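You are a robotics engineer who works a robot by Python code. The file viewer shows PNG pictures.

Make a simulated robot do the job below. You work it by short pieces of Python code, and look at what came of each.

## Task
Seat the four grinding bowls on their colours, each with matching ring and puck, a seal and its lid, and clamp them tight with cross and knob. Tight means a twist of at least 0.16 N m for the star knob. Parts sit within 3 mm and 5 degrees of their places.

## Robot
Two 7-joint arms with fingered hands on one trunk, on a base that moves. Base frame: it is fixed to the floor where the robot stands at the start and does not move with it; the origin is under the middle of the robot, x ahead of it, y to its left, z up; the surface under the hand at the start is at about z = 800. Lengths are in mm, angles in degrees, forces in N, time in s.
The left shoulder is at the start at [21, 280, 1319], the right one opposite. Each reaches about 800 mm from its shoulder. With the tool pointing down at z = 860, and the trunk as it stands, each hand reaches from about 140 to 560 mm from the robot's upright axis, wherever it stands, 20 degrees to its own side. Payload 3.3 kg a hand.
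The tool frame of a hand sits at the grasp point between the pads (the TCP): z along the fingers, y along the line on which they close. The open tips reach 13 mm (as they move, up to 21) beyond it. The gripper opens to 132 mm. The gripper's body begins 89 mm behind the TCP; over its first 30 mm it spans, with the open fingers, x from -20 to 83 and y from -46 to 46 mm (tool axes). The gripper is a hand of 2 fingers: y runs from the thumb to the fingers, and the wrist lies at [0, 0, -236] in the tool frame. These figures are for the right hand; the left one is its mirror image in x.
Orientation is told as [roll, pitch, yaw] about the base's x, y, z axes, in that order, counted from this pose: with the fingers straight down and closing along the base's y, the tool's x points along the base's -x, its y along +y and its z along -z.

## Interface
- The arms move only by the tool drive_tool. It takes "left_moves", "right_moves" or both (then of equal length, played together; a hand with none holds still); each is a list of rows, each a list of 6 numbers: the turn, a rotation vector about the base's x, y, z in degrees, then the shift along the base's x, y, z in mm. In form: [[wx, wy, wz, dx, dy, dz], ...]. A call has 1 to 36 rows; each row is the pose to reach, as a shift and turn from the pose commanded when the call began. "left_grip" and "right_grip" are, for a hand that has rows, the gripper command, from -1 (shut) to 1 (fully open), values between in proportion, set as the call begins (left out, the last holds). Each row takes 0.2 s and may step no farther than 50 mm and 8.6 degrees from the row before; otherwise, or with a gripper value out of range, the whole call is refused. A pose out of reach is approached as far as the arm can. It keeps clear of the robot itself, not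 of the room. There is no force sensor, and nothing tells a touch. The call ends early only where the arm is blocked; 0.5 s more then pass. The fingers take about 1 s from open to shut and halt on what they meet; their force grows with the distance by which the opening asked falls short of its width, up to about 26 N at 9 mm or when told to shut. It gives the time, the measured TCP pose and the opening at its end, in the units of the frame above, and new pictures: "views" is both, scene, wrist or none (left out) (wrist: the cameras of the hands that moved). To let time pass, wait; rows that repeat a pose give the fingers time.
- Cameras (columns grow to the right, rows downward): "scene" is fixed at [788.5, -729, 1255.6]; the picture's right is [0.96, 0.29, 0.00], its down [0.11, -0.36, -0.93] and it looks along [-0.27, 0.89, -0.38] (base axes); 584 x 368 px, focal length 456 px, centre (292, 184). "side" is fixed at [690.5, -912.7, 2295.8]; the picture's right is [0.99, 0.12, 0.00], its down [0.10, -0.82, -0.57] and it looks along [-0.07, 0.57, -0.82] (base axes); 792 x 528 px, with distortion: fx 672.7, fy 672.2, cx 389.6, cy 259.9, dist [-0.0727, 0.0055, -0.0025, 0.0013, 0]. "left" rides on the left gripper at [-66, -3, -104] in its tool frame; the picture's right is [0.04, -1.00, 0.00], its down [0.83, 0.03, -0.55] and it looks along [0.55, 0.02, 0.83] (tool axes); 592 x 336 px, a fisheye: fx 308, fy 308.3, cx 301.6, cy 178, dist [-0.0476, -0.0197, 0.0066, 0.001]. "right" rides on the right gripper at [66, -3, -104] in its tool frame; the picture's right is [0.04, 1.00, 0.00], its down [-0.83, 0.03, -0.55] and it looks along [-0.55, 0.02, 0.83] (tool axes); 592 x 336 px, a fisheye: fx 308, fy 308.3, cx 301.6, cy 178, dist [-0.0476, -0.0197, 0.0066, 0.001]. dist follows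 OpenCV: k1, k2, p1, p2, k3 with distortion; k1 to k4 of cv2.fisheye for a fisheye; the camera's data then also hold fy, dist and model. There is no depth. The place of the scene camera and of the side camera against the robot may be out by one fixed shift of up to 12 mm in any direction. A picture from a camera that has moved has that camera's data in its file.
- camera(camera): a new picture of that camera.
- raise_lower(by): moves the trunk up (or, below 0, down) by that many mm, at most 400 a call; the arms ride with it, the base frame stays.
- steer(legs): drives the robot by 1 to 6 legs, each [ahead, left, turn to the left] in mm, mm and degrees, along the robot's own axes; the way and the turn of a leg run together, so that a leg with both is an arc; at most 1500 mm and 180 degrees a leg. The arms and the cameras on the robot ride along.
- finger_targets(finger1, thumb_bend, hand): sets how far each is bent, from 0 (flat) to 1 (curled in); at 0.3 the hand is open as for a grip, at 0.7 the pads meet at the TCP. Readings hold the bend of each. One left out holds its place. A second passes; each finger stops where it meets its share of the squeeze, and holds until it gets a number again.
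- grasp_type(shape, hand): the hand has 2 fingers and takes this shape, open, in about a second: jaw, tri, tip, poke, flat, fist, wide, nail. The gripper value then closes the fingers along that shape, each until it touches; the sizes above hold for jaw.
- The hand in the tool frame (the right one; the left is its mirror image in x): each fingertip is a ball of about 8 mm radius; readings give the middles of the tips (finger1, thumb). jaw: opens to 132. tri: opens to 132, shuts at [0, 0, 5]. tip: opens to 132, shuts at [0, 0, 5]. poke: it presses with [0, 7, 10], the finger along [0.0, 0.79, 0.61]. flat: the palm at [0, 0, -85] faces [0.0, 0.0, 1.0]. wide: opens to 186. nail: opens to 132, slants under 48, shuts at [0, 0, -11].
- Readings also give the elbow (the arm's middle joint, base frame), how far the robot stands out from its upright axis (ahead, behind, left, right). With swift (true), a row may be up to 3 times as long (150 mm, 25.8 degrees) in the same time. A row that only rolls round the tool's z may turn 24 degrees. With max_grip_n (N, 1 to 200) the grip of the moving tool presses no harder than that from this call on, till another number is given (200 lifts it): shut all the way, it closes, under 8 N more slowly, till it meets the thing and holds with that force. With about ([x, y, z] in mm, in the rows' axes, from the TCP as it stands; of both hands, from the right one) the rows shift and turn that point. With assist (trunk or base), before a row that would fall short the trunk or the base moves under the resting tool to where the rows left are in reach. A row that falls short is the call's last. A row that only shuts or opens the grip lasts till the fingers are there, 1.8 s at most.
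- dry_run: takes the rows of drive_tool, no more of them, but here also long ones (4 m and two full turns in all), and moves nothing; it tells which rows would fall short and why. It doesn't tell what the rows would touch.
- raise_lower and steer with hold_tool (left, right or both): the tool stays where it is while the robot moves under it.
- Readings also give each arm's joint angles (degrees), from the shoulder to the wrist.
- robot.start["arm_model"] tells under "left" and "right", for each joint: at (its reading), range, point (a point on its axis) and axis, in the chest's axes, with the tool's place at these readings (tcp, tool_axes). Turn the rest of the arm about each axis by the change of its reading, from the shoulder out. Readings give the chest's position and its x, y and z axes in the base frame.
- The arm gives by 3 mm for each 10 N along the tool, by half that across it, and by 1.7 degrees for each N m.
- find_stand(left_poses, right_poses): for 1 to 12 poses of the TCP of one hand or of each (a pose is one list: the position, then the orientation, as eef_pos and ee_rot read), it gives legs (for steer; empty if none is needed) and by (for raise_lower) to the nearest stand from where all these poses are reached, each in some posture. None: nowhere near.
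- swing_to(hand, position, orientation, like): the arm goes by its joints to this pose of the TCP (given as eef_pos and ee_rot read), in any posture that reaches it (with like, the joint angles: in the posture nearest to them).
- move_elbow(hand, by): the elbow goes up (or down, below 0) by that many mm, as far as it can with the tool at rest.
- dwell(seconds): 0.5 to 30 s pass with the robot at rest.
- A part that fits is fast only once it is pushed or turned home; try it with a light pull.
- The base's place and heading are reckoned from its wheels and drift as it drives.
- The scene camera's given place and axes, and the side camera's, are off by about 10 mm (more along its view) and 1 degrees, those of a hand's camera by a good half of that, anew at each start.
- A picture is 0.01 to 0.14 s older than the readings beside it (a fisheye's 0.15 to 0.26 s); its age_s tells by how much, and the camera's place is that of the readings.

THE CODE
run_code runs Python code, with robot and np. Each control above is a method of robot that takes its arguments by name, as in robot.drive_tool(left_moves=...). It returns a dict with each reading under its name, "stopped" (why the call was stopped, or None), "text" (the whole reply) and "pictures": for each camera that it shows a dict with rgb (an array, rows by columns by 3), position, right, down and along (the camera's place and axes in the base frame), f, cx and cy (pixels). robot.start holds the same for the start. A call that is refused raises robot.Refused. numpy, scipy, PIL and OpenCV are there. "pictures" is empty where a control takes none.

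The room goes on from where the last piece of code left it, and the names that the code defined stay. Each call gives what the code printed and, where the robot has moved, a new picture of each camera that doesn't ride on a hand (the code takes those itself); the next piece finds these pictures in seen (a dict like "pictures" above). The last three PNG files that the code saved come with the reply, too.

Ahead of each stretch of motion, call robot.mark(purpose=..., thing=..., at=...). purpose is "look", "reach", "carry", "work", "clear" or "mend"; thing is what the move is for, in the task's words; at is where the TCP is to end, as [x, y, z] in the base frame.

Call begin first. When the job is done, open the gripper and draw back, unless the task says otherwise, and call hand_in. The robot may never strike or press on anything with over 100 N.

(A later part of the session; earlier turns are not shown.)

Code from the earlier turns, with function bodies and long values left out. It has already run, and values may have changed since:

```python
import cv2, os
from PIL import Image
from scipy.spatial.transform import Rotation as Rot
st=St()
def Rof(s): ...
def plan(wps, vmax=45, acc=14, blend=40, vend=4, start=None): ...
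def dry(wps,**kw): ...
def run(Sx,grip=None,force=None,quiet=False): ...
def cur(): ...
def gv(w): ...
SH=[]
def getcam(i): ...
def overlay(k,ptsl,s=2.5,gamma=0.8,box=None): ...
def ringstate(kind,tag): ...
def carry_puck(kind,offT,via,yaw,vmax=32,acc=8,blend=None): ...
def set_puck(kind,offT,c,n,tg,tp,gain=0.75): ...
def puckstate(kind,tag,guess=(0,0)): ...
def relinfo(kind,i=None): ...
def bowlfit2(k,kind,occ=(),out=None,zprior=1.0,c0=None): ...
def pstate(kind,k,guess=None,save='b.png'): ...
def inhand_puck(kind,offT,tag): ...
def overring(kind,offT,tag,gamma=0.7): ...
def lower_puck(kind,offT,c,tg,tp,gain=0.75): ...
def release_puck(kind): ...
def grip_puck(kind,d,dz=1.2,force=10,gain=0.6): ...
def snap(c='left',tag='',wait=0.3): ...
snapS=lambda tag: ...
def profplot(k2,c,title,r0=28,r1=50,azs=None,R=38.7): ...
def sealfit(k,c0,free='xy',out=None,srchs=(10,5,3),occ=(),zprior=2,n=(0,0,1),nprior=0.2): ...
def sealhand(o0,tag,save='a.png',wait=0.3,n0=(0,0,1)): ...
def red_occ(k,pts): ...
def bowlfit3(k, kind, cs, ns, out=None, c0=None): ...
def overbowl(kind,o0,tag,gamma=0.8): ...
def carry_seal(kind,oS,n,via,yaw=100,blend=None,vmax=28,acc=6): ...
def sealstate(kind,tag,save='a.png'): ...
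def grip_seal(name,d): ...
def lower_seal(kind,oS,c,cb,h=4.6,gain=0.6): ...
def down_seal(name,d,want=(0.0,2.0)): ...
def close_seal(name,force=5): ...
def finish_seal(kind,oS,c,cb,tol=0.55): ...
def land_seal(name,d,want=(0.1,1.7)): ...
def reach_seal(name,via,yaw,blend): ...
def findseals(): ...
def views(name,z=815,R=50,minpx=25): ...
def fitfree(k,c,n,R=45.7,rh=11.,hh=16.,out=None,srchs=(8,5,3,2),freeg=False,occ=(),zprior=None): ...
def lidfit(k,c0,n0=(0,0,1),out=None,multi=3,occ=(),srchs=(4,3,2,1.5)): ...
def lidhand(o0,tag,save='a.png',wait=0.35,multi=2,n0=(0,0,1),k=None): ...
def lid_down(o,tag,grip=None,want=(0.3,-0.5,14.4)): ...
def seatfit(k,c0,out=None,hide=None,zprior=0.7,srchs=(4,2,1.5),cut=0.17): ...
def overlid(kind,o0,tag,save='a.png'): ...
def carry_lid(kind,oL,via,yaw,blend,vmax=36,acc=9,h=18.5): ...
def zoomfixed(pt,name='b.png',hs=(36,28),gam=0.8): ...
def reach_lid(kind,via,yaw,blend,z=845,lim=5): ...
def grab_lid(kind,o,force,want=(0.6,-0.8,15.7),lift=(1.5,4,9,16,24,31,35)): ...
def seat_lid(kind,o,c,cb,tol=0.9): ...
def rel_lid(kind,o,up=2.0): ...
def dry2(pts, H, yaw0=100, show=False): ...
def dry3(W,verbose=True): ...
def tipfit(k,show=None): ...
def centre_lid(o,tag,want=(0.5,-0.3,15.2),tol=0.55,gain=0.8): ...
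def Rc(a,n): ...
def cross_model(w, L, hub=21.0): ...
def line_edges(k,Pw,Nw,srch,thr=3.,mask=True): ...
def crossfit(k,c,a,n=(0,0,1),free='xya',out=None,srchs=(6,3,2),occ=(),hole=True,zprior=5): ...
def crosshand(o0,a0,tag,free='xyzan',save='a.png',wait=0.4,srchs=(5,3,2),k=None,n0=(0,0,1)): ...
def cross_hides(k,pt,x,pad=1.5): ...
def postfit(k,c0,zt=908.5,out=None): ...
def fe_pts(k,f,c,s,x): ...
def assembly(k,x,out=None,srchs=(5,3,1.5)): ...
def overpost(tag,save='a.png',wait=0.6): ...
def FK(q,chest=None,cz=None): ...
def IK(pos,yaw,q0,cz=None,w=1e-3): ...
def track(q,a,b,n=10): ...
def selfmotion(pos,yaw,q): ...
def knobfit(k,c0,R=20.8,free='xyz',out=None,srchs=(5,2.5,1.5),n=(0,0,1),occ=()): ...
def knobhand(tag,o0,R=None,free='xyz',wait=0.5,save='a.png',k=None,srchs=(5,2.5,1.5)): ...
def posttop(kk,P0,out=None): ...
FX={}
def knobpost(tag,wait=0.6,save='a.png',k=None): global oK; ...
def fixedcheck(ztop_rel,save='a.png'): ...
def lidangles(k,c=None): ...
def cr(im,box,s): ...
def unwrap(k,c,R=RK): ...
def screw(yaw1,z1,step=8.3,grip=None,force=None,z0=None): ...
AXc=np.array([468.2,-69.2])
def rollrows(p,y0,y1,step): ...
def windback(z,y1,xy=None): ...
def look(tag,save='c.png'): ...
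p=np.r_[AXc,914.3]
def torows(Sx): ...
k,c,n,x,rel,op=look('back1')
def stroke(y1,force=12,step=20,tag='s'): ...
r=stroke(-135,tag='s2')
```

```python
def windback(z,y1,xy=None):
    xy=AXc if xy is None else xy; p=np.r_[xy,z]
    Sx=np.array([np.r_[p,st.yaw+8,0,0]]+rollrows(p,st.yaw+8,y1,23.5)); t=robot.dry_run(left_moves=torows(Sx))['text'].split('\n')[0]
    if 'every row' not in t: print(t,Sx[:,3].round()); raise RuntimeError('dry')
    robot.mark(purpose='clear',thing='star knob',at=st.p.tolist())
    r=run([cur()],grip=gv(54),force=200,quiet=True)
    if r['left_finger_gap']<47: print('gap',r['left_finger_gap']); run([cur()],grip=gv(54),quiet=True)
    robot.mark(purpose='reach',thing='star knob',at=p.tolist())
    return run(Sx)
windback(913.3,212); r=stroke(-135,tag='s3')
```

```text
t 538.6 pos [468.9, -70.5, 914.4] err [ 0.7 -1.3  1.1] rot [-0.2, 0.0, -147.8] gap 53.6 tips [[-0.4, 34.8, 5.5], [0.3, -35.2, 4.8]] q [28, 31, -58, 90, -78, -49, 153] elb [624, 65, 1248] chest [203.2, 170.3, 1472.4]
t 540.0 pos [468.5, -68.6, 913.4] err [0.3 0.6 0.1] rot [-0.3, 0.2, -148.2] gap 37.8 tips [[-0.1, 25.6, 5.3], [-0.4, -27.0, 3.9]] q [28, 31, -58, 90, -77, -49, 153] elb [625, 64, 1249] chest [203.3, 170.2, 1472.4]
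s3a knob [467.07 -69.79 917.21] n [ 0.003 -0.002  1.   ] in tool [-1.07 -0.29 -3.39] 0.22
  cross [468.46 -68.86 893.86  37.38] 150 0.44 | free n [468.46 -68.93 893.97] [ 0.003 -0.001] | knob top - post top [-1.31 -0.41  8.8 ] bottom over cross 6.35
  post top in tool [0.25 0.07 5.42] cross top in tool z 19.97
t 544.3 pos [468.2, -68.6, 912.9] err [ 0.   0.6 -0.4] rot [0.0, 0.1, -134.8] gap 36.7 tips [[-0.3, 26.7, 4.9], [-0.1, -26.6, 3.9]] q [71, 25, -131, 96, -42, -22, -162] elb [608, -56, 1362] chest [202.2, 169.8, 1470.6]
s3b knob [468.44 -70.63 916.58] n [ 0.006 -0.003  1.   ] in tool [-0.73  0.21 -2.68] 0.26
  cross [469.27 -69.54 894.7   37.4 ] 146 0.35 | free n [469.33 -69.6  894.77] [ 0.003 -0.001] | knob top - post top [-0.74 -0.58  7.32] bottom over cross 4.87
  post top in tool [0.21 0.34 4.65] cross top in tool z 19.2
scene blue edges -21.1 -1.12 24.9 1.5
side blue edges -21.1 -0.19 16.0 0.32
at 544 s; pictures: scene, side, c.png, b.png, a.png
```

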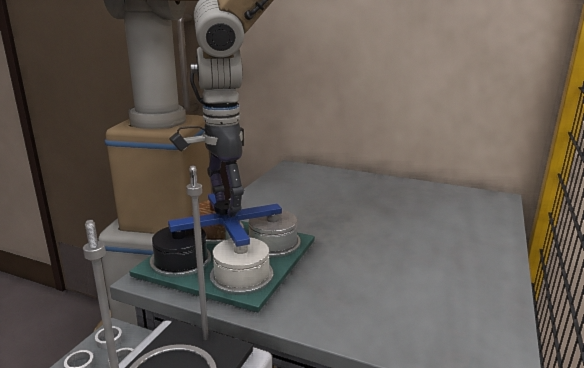

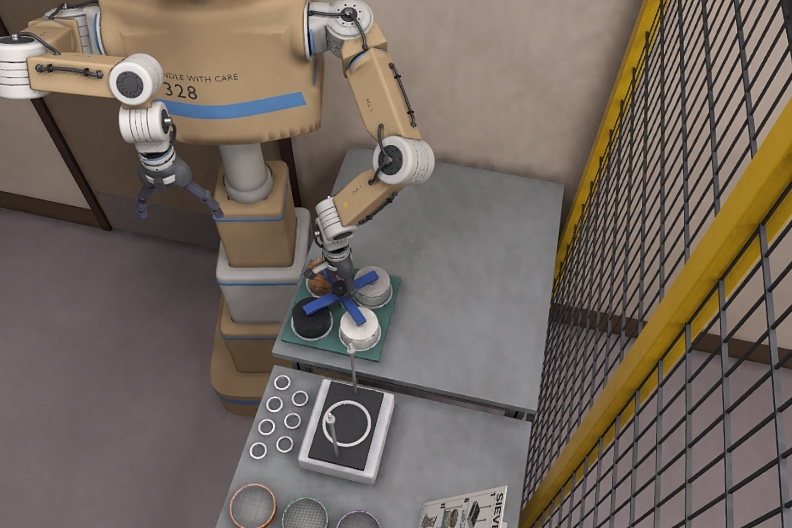

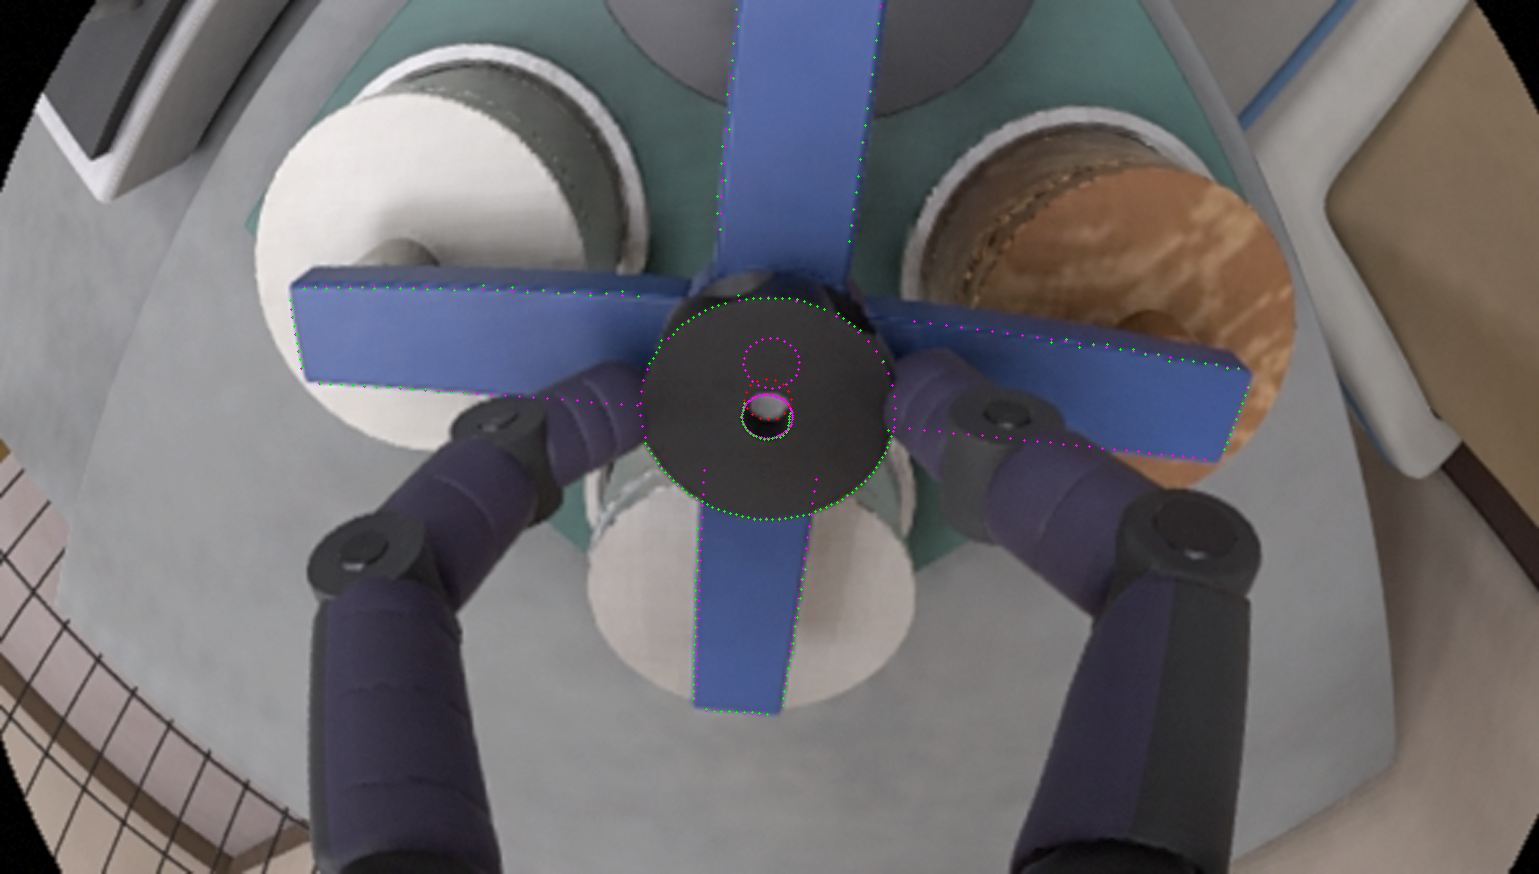

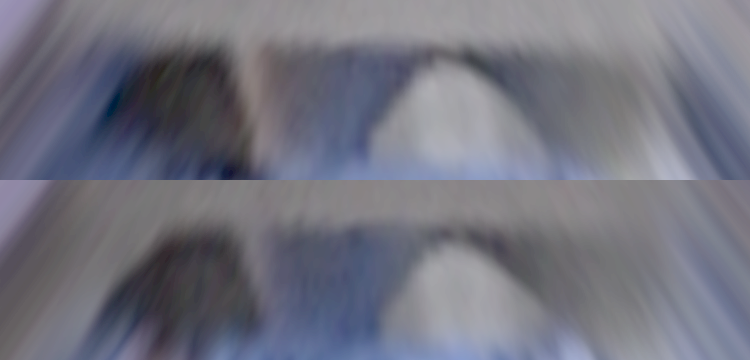

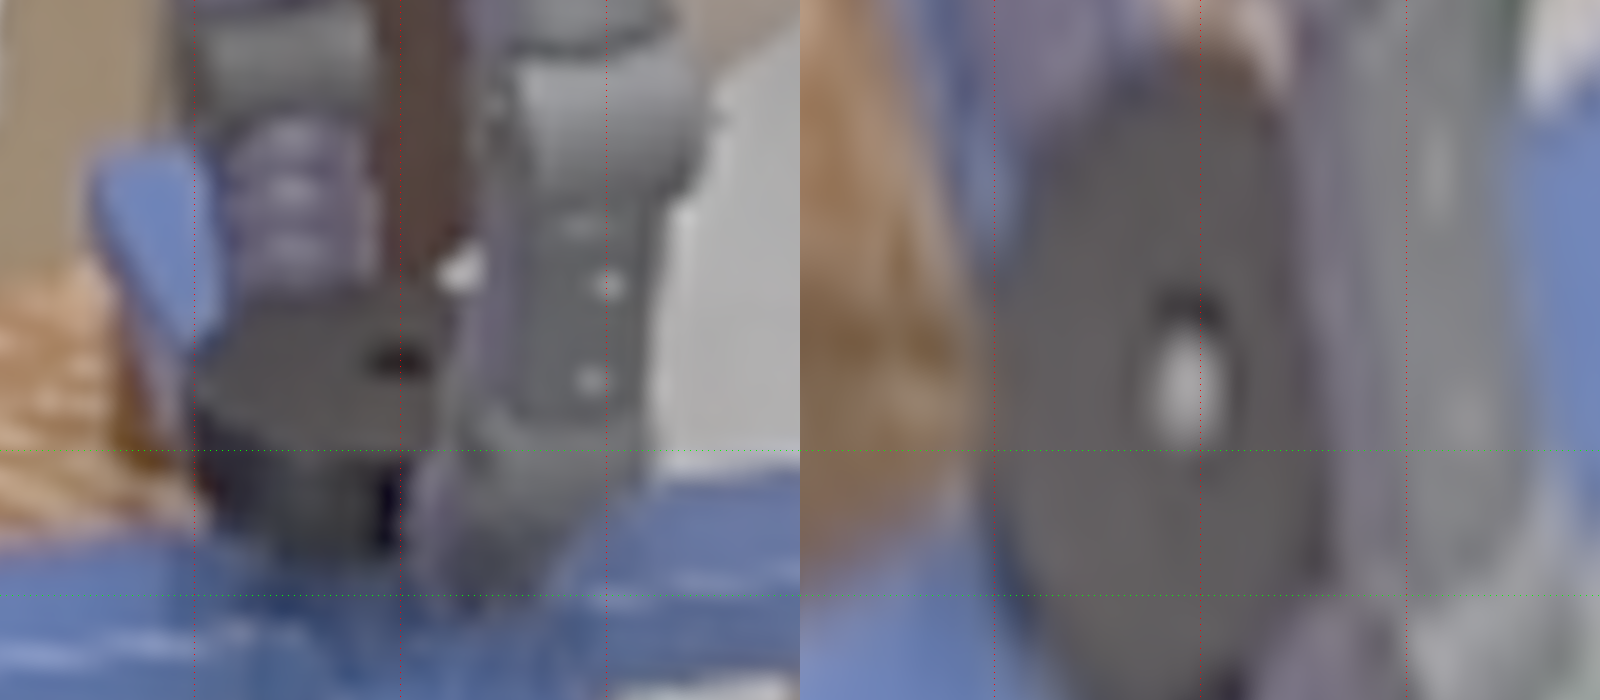

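```python
windback(912.7,212); r=stroke(-135,tag='s4')
```

```text
t 549.3 pos [467.0, -69.5, 913.5] err [-1.2 -0.3  0.8] rot [-0.2, -0.2, -147.9] gap 53.9 tips [[-0.2, 34.7, 6.4], [0.7, -36.2, 4.9]] q [28, 31, -59, 90, -76, -49, 153] elb [627, 65, 1250] chest [202.7, 171.7, 1471.2]
t 551.4 pos [467.5, -69.4, 913.8] err [-0.7 -0.2  1.1] rot [-0.2, -0.1, -148.0] gap 38.1 tips [[0.3, 26.1, 5.6], [0.1, -26.0, 3.5]] q [28, 31, -59, 90, -77, -49, 153] elb [627, 65, 1250] chest [203.1, 171.6, 1471.1]
s4a knob [466.54 -69.95 916.41] n [0.005 0.007 1.   ] in tool [-1.41 -0.6  -3.09] 0.21
  cross [468.05 -68.89 894.07  37.31] 151 0.41 | free n [468.07 -68.95 894.11] [ 0.002 -0.002] | knob top - post top [-1.43 -0.54  7.79] bottom over cross 5.34
  post top in tool [ 0.11 -0.29  4.7 ] cross top in tool z 19.25
t 555.5 pos [467.3, -69.3, 913.2] err [-0.9 -0.1  0.5] rot [0.0, 0.3, -134.9] gap 36.5 tips [[-0.2, 26.0, 6.1], [0.1, -26.0, 3.5]] q [71, 24, -132, 96, -42, -22, -162] elb [605, -54, 1363] chest [203.2, 171.2, 1470.8]
s4b knob [466.92 -69.88 913.99] n [-0.001  0.002  1.   ] in tool [-0.84 -0.32 -1.7 ] 0.2
  cross [467.9  -68.82 893.35  35.32] 147 0.32 | free n [467.97 -68.88 893.34] [ 0.002 -0.002] | knob top - post top [-0.89 -0.54  6.09] bottom over cross 3.64
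  post top in tool [ 0.15 -0.07  4.39] cross top in tool z 18.94
scene blue edges -19.9 -0.94 24.9 1.26
side blue edges -19.9 -0.24 16.0 0.4
at 555 s; pictures: scene, side, c.png, b.png, a.png
```

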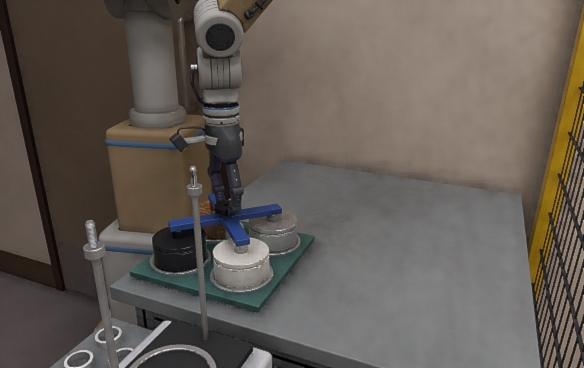

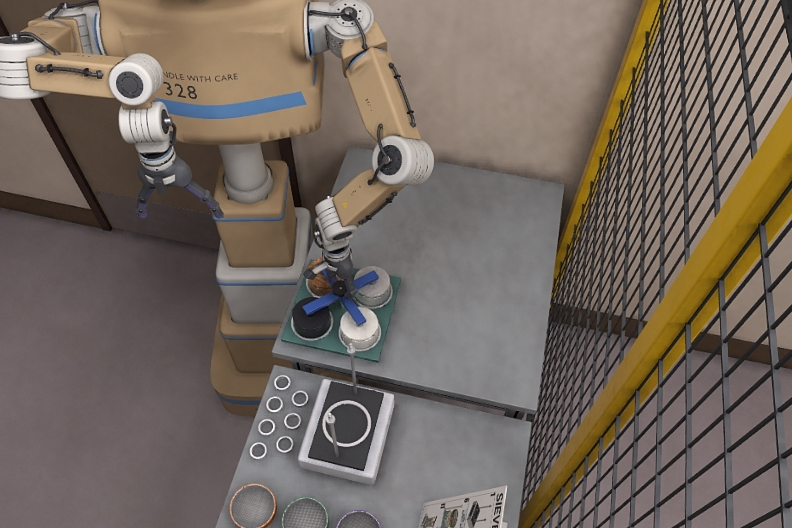

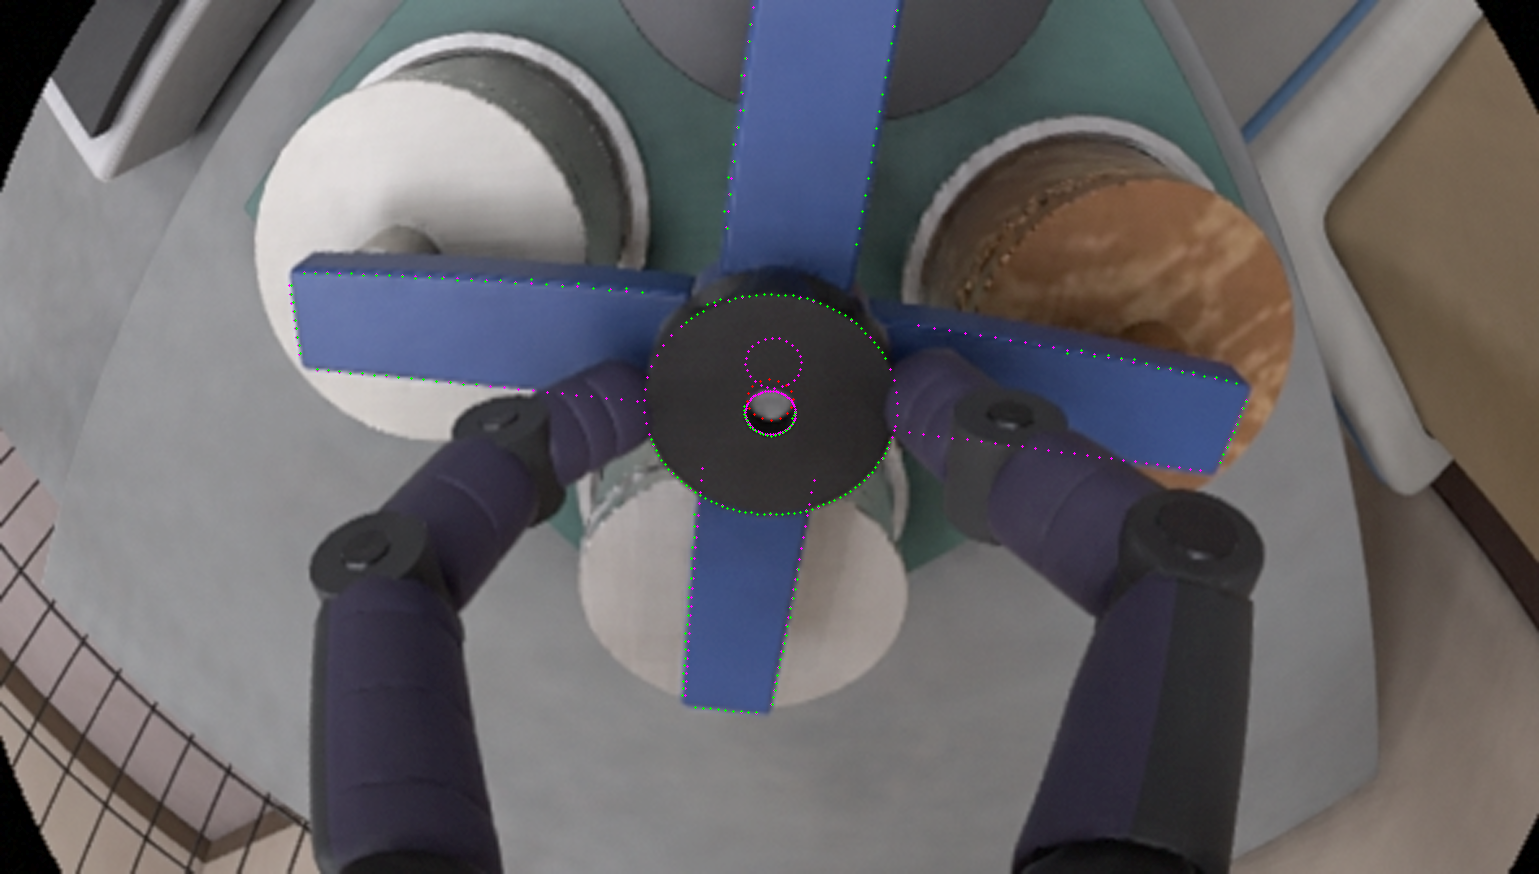

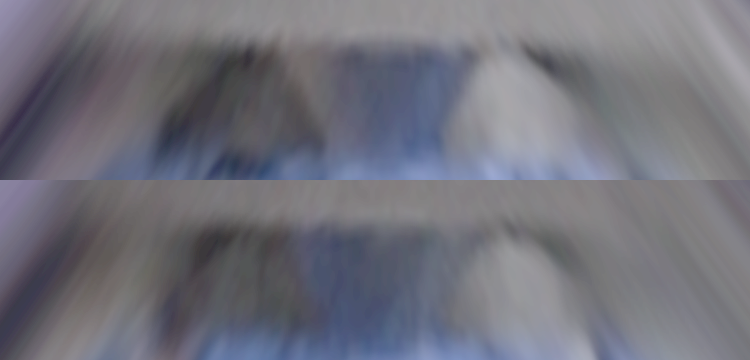

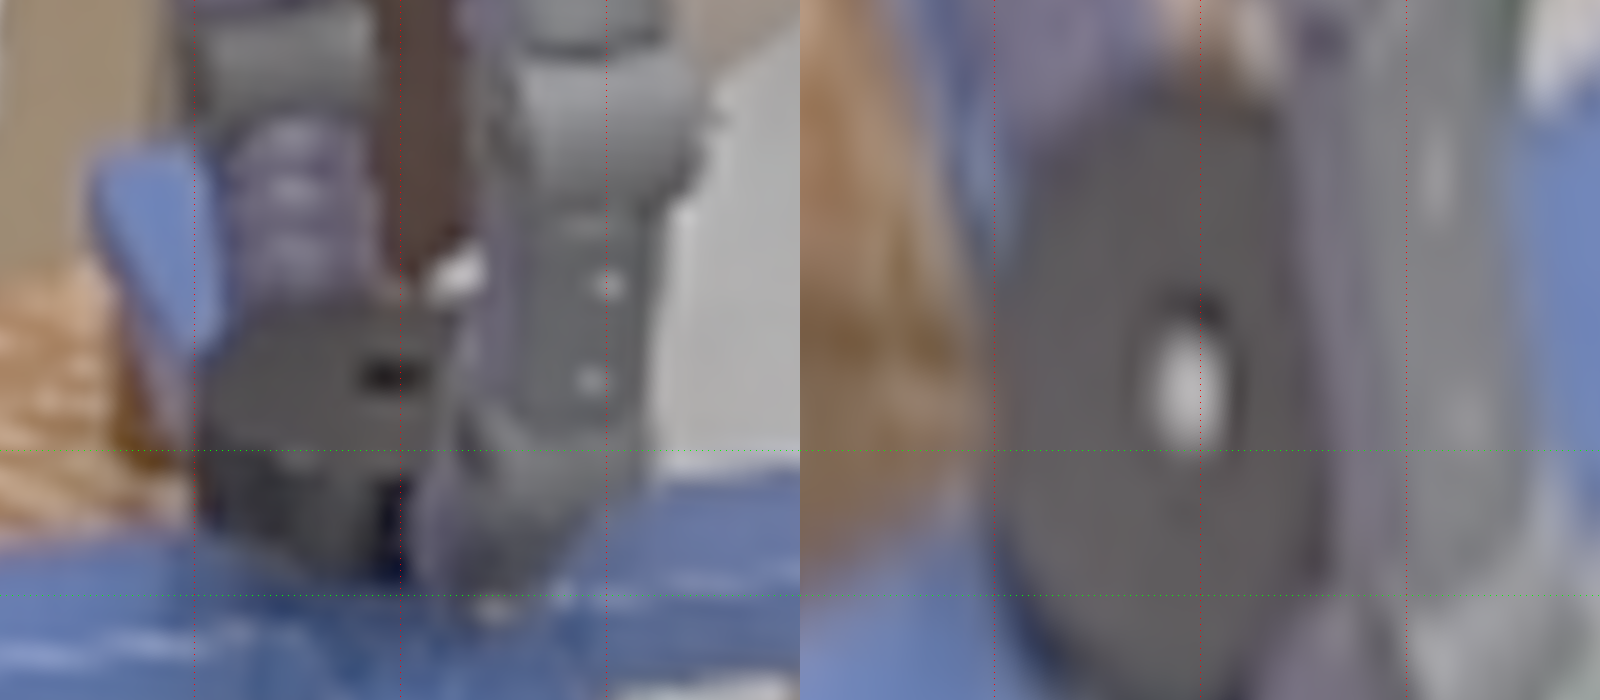

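```python
windback(911.8,212); r=stroke(-135,tag='s5')
```

```text
t 560.7 pos [468.4, -68.1, 912.2] err [0.2 1.1 0.4] rot [-0.3, 0.0, -148.0] gap 54.5 tips [[0.7, 34.7, 4.6], [-0.1, -35.0, 4.3]] q [28, 31, -59, 90, -76, -49, 153] elb [624, 64, 1249] chest [203.0, 170.4, 1471.3]
t 561.9 pos [468.6, -68.5, 912.0] err [0.4 0.7 0.2] rot [-0.3, 0.0, -148.2] gap 40.2 tips [[-0.2, 27.0, 4.8], [-0.3, -27.4, 4.0]] q [28, 31, -59, 89, -76, -49, 152] elb [624, 64, 1249] chest [203.1, 170.1, 1471.3]
s5a knob [468.06 -69.86 913.12] n [-0.001  0.01   1.   ] in tool [-1.18  0.05 -2.48] 0.21
  cross [469.54 -68.93 892.08  37.34] 149 0.44 | free n [469.56 -69.01 892.12] [ 0.002 -0.002] | knob top - post top [-1.39 -0.42  6.49] bottom over cross 4.04
  post top in tool [0.23 0.46 4.01] cross top in tool z 18.56
t 566.2 pos [471.1, -66.8, 912.4] err [2.9 2.4 0.6] rot [-0.1, 0.7, -134.6] gap 38.6 tips [[-0.2, 27.0, 4.8], [-0.1, -26.0, 3.1]] q [72, 24, -133, 96, -41, -22, -161] elb [605, -58, 1368] chest [203.2, 172.3, 1471.6]
s5b knob [462.92 -70.02 928.12] n [0.29  0.109 0.951] in tool [ -8.43  -2.02 -14.87] 0.32
  cross [467.85 -68.5  894.51  36.94] 149 0.33 | free n [467.97 -68.49 894.32] [-0.    -0.004] | knob top - post top [-4.85 -1.01 19.06] bottom over cross 16.61
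  post top in tool [-4.52  0.75  4.23] cross top in tool z 18.78
scene blue edges -16.1 -0.49 19.7 0.1
side blue edges -21.9 -0.22 16.4 0.81
at 566 s; pictures: scene, side, c.png, b.png, a.png
```

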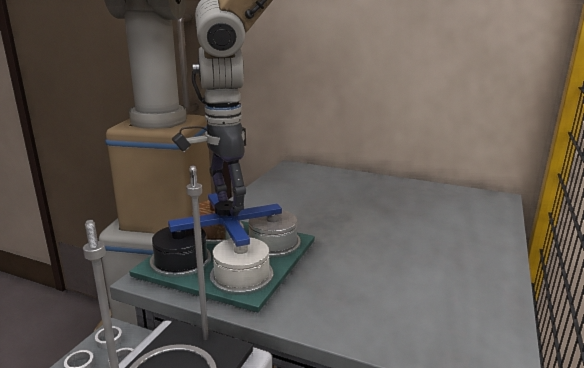

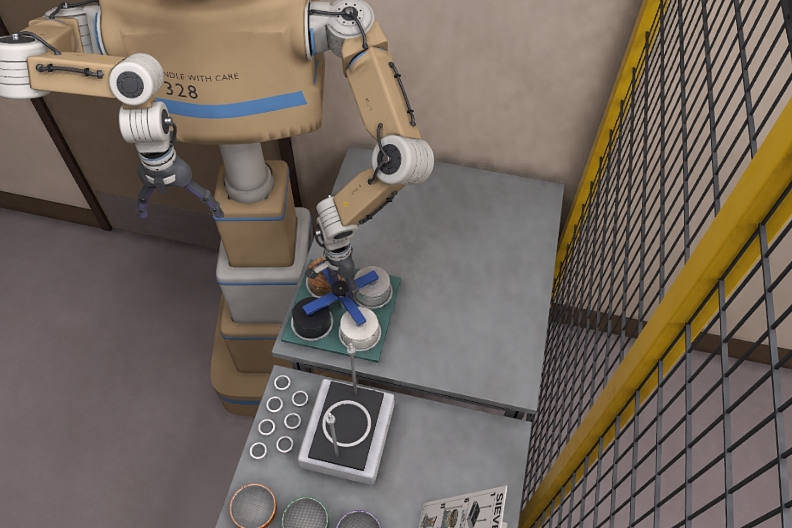

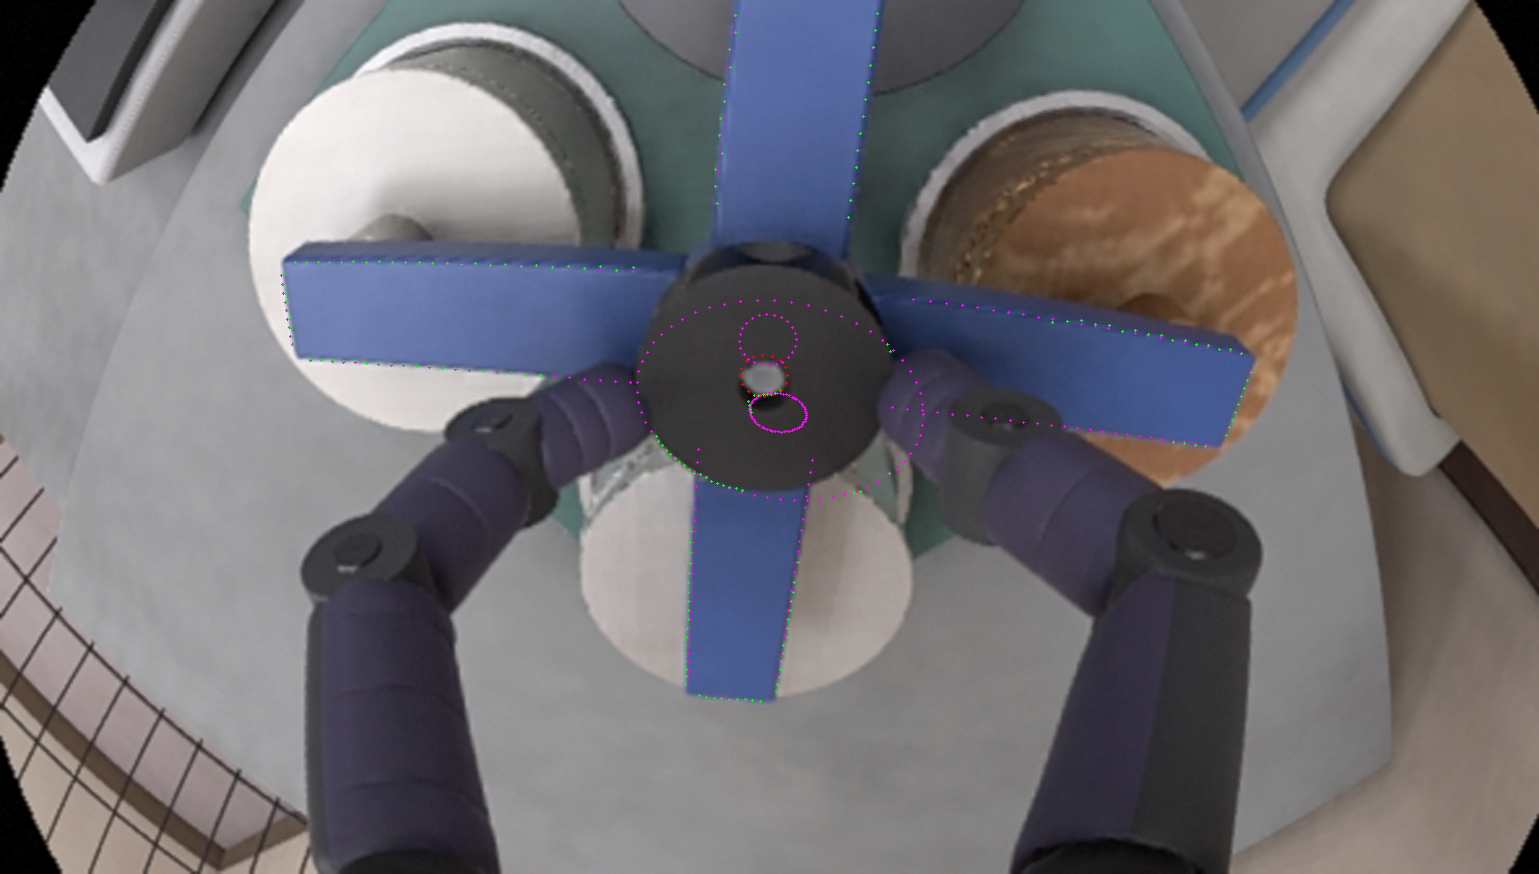

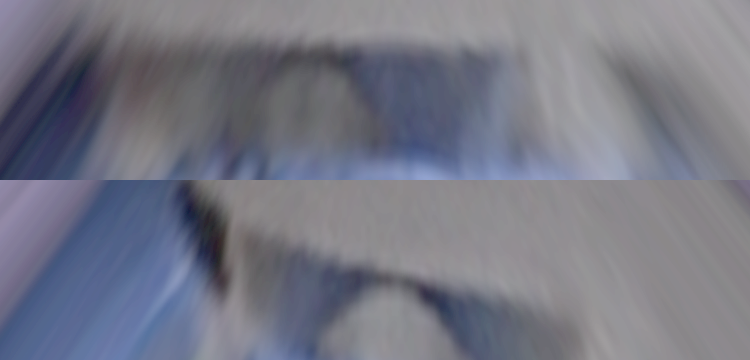

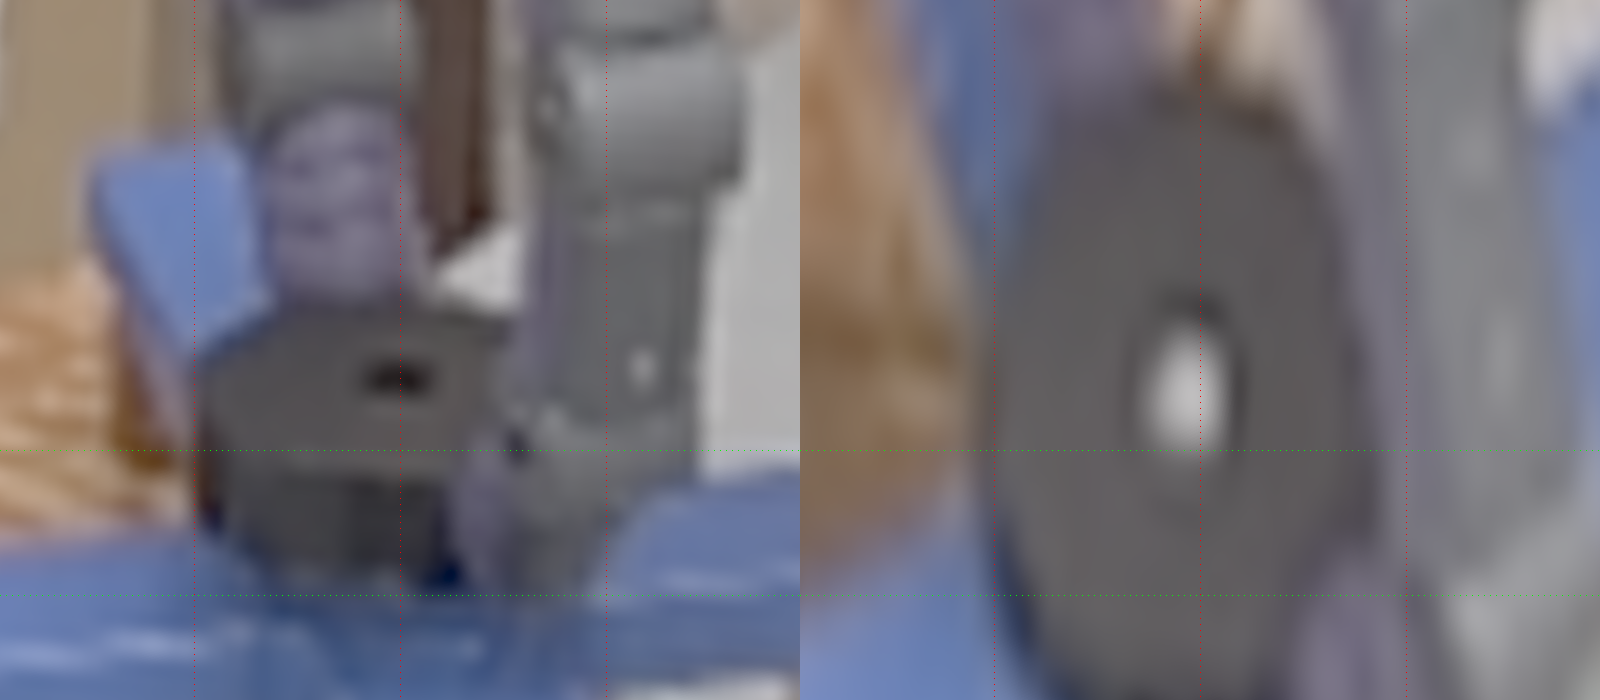

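```python
k=getcam([i for i,s in enumerate(SH) if s['tag']=='s5b'][-1]); oK=np.array([-5.8,0.6,-2]); k,c,n,x,rel=knobpost('s5b',k=k,save=None)
def scal(k,c,x):
    # azimuth of the picture's camera relative to the cross, and unwrapped wall
    az=np.degrees(np.arctan2(k.t[1]-c[1],k.t[0]-c[0]))-x[3]+37.2; u=unwrap(k,c).copy()
    for a in range(-360,720,10):
        xx=int((a-az+75)/0.2)
        if 0<=xx<750: cv2.line(u,(xx,0),(xx,12),(255,255,0),1); cv2.putText(u,str(a%360),(xx-12,26),0,0.38,(255,255,0),1)
    return u
u5=scal(k,c,x); Image.fromarray(u5).save('b.png')
def fixdiff(name='a.png'):
    a=np.mean([snap('side',tag='fix',wait=0).rgb.astype(np.float32) for _ in range(4)],0); b=FX['side'][1]
    a2=np.mean([snap('scene',tag='fix',wait=0).rgb.astype(np.float32) for _ in range(4)],0); b2=FX['scene'][1]
    Image.fromarray(np.vstack([np.hstack([cr(im,(280,250,405,360),4) for im in (b,a,128+(a-b)*2)]),np.hstack([cr(im,(165,180,290,290),4) for im in (b2,a2,128+(a2-b2)*2)])])).save(name)
fixdiff()
```

```text
s5b knob [466.72 -69.62 914.83] n [-0.  0.  1.] in tool [-5.62  0.42 -1.55] 0.21
  cross [467.85 -68.51 894.53  36.94] 154 0.36 | free n [467.97 -68.5  894.33] [-0.    -0.004] | knob top - post top [-1.05 -0.59  5.75] bottom over cross 3.3
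at 566 s; pictures: b.png, a.png
```

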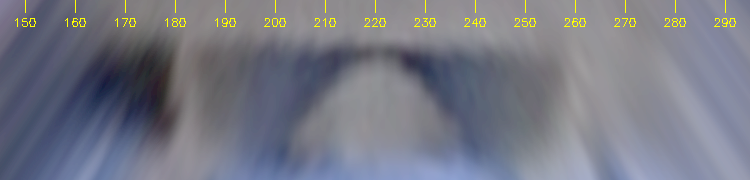

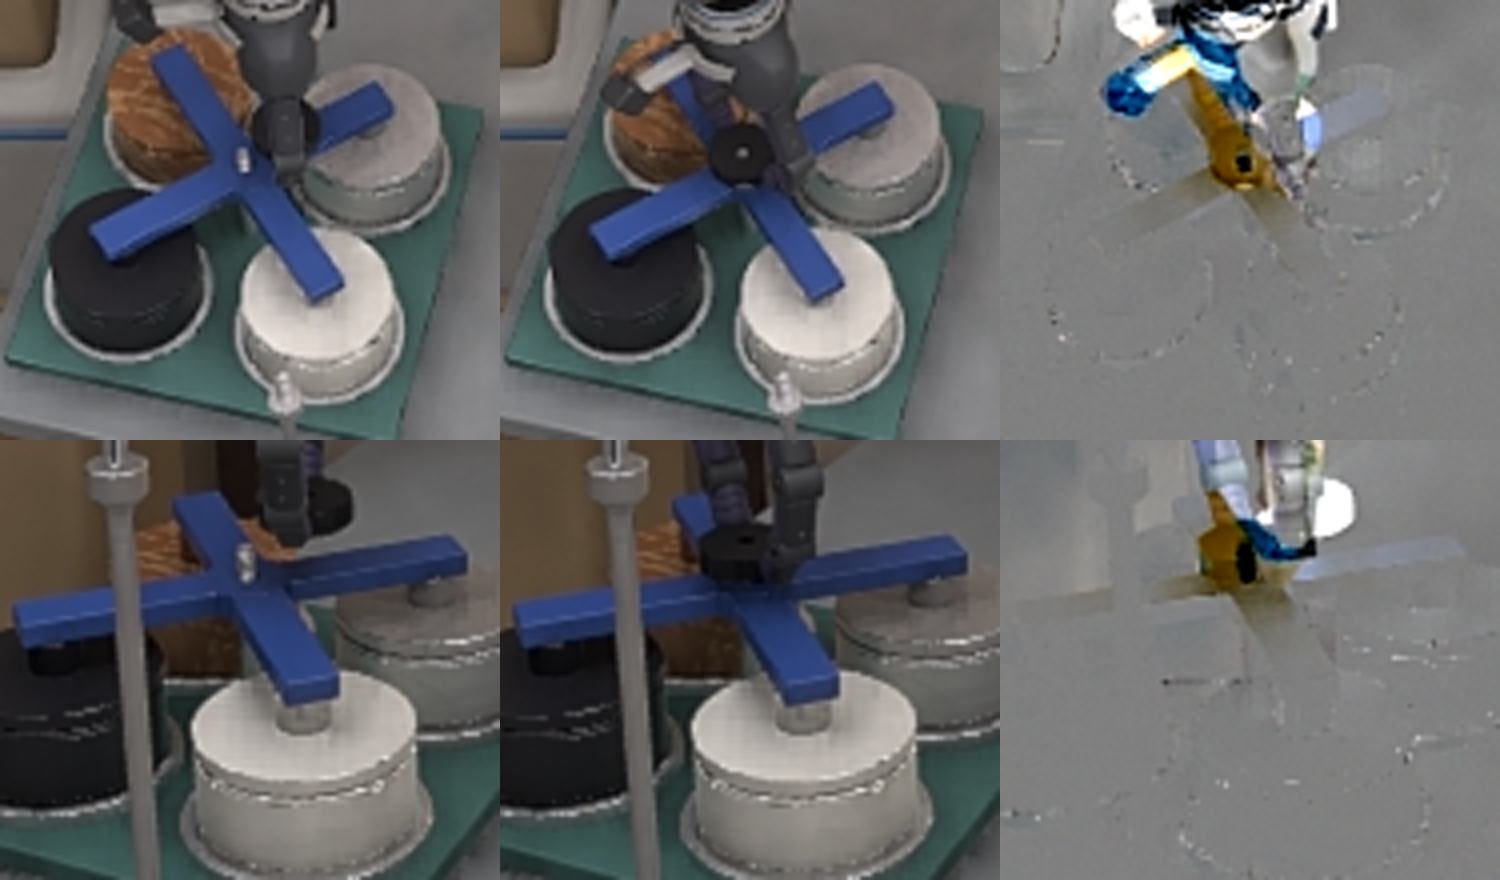

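```python
windback(911.2,-90)
robot.mark(purpose='work',thing='star knob',at=st.p.tolist())
run([cur()],grip=-1,force=20)
oK=np.array([-1,0,-2.]); k,c,n,x,rel,op=look('fin0',save=None); u0=scal(k,c,x)
Sx=np.array([np.r_[st.p,-90-a,0,0] for a in (3,7,11,15,19,22,24,24.7,25)]); r=run(Sx)
k,c,n,x,rel,op=look('fin1'); u1=scal(k,c,x); Image.fromarray(np.vstack([u5,u0,u1])).save('b.png'); fixdiff()
```

```text
t 568.5 pos [467.6, -71.0, 910.8] err [-0.6 -1.8 -0.4] rot [-0.1, 0.2, -89.9] gap 55.2 tips [[0.6, 34.5, 4.7], [0.2, -36.0, 4.7]] q [66, 28, -122, 95, -48, -25, -122] elb [621, -38, 1350] chest [202.6, 170.5, 1470.7]
t 570.0 pos [467.9, -71.5, 910.4] err [-0.3 -2.3 -0.8] rot [-0.2, 0.1, -90.0] gap 40.5 tips [[0.2, 28.1, 4.9], [0.3, -26.0, 4.2]] q [66, 28, -122, 95, -48, -25, -122] elb [621, -38, 1350] chest [202.9, 170.0, 1470.7]
fin0 knob [467.39 -69.36 913.49] n [ 0.001 -0.001  1.   ] in tool [ 0.29  0.38 -2.41] 0.27
  cross [467.63 -67.84 893.55  37.33] 138 0.13 | free n [467.66 -67.72 893.36] [ 0.009 -0.002] | knob top - post top [-0.16 -1.    5.4 ] bottom over cross 2.95
  post top in tool [1.29 0.56 2.99] cross top in tool z 17.54
t 572.1 pos [467.6, -69.1, 911.2] err [-0.6  0.1  0. ] rot [0.0, 0.0, -114.1] gap 38.6 tips [[-0.5, 25.6, 3.7], [0.3, -26.0, 4.2]] q [68, 26, -127, 96, -44, -24, -144] elb [615, -47, 1357] chest [202.9, 170.2, 1470.7]
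fin1 knob [468.31 -69.8  912.8 ] n [ 0.004 -0.005  1.   ] in tool [-0.51  0.2  -2.16] 0.25
  cross [469.04 -68.05 892.11  37.17] 134 0.18 | free n [469.05 -68.02 891.99] [-0.001 -0.001] | knob top - post top [-0.65 -1.24  6.14] bottom over cross 3.69
  post top in tool [0.88 0.29 3.97] cross top in tool z 18.53
at 572 s; pictures: scene, side, c.png, b.png, a.png
```

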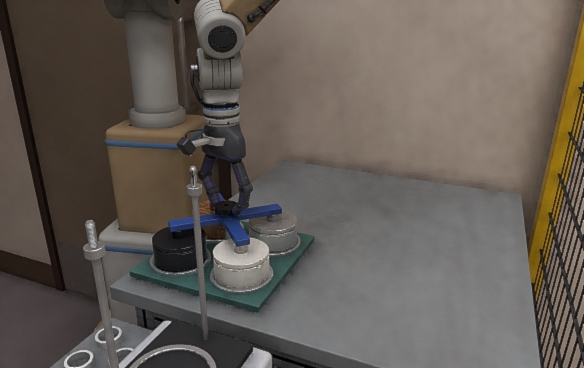

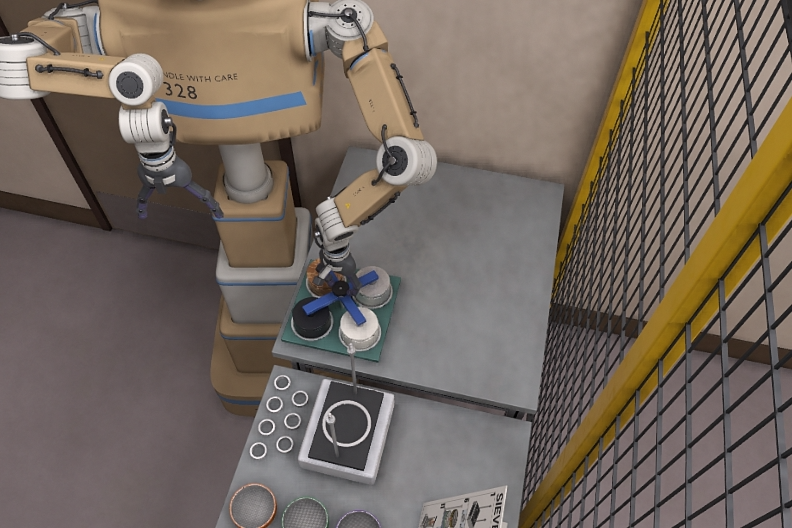

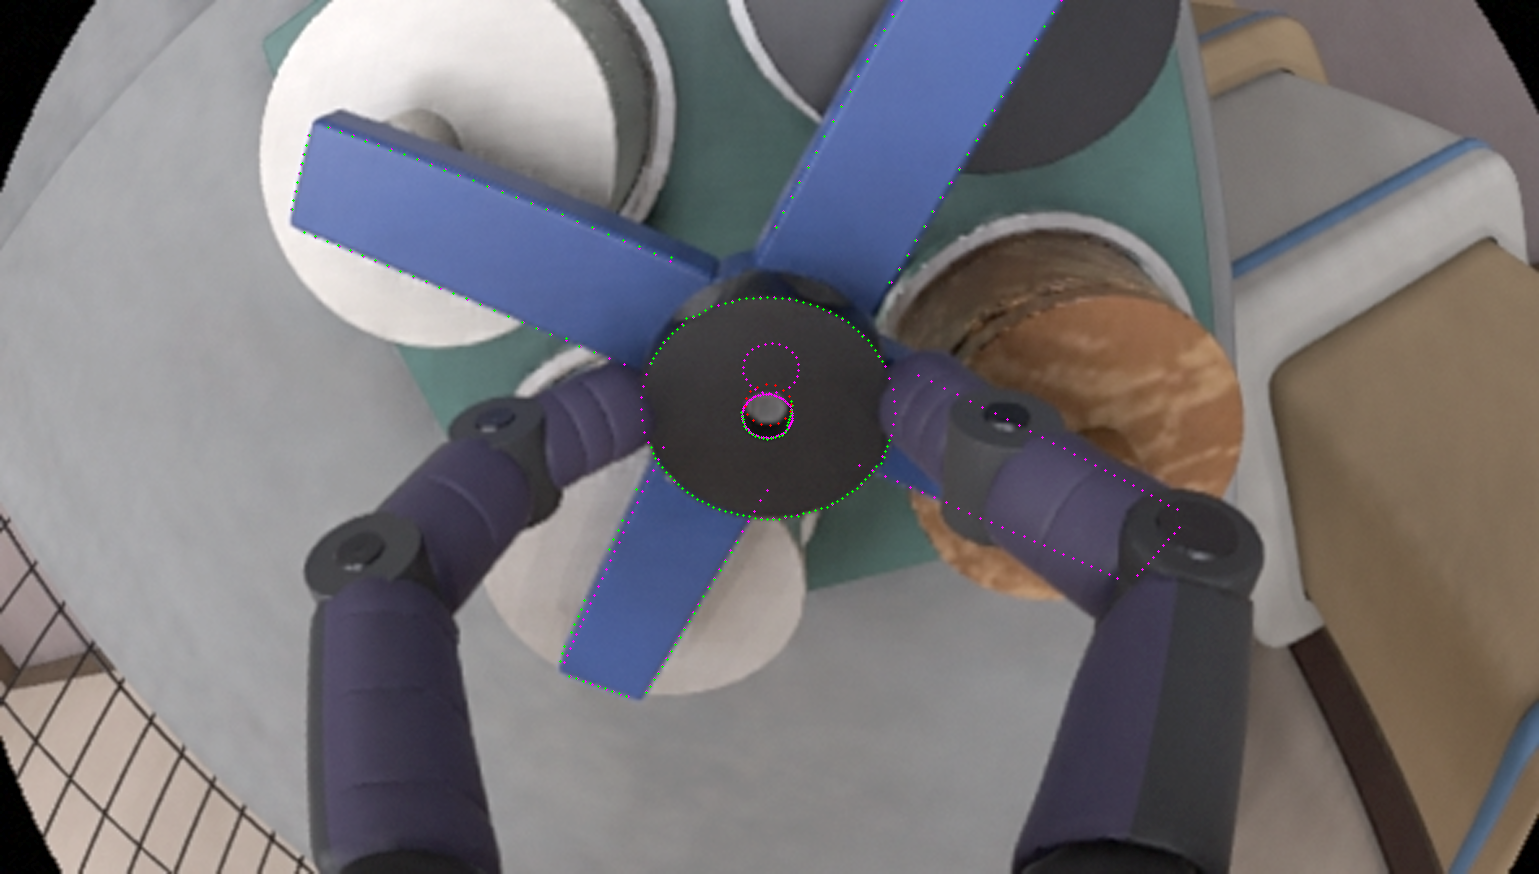

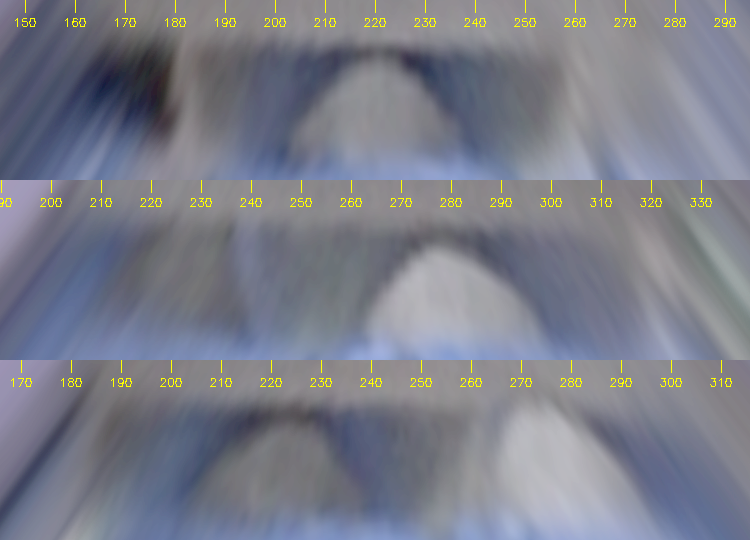

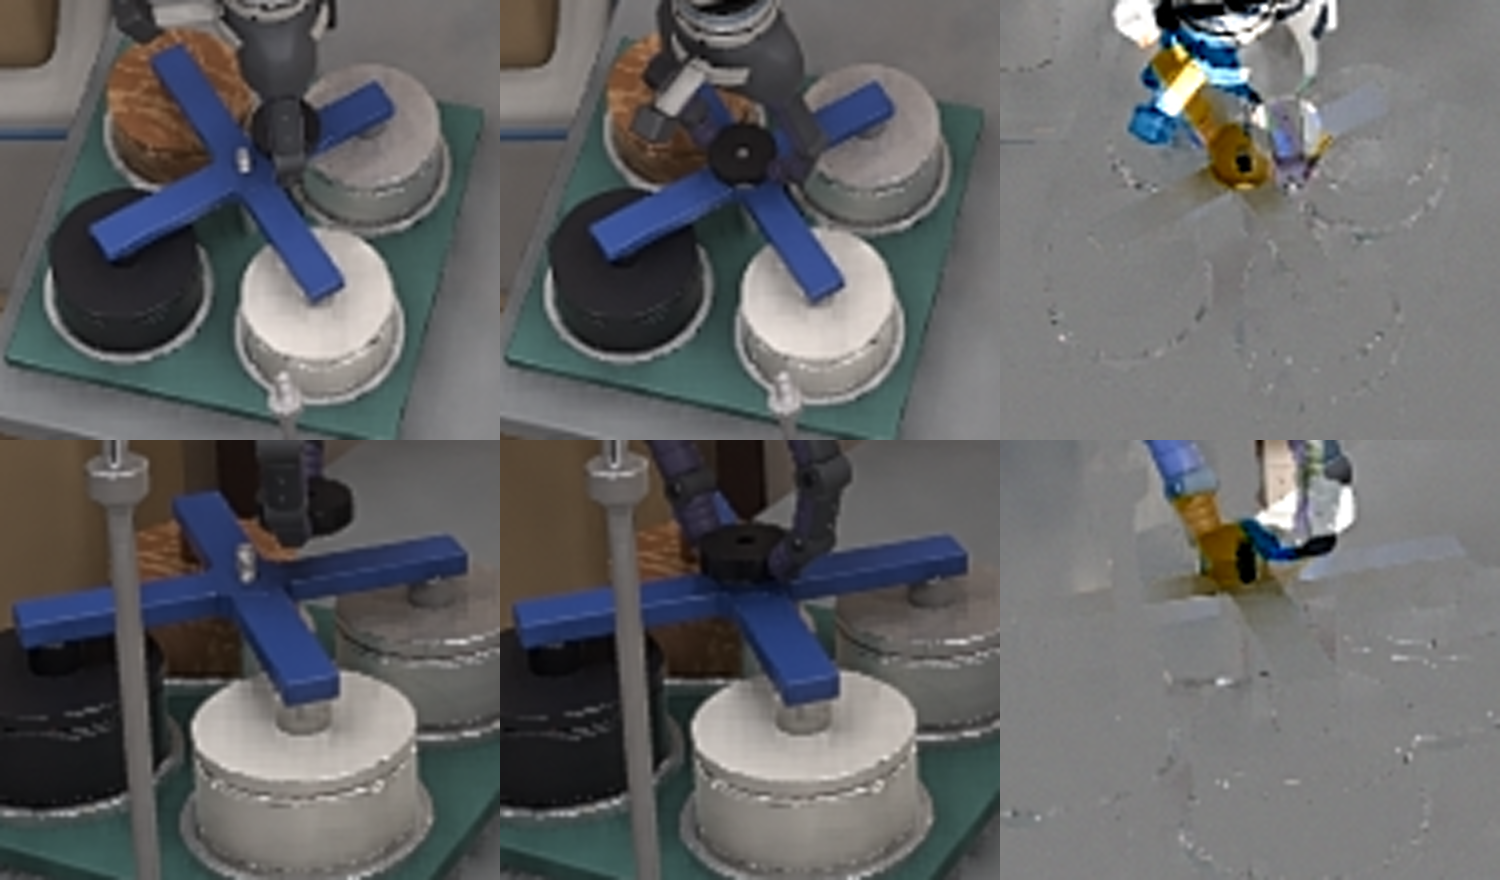

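```python
robot.mark(purpose='clear',thing='star knob',at=[490,-60,1020])
r=run([cur()],grip=gv(60),force=200)
assert r['left_finger_gap']>50
w=[(*st.p[:2],955,-115),(490,-60,1020,-80)]
t=dry(w,blend=25); print(t)
if 'every row' in t:
    Sx=plan(w,blend=25,vend=2); i=int(np.argmax(Sx[:,2]>925)); print(len(Sx),i)
    run(Sx,grip=1) if False else None
    run(Sx[:i+1],quiet=True) if False else None
    r=run(Sx,grip=gv(60))
k=snap(tag='final',wait=0); Image.fromarray(overlay(k,[],s=2.6)).save('c.png'); fixdiff()
```

```text
t 573.3 pos [467.5, -69.4, 911.3] err [-0.7 -0.2  0.1] rot [-0.1, 0.1, -114.8] gap 60.0 tips [[-0.4, 38.3, 4.8], [0.1, -38.2, 4.6]] q [68, 26, -127, 96, -44, -24, -144] elb [616, -46, 1356] chest [202.6, 170.5, 1470.7]
every row is in reach
9 1
t 576.2 pos [490.9, -60.1, 1020.9] err [ 0.9 -0.1  0.9] rot [0.3, -0.1, -79.8] gap 59.7 tips [[-0.4, 38.3, 4.8], [0.1, -38.1, 5.0]] q [81, 38, -119, 119, -62, -23, -98] elb [664, -36, 1417] chest [202.8, 170.5, 1470.7]
at 576 s; pictures: scene, side, c.png, a.png
```

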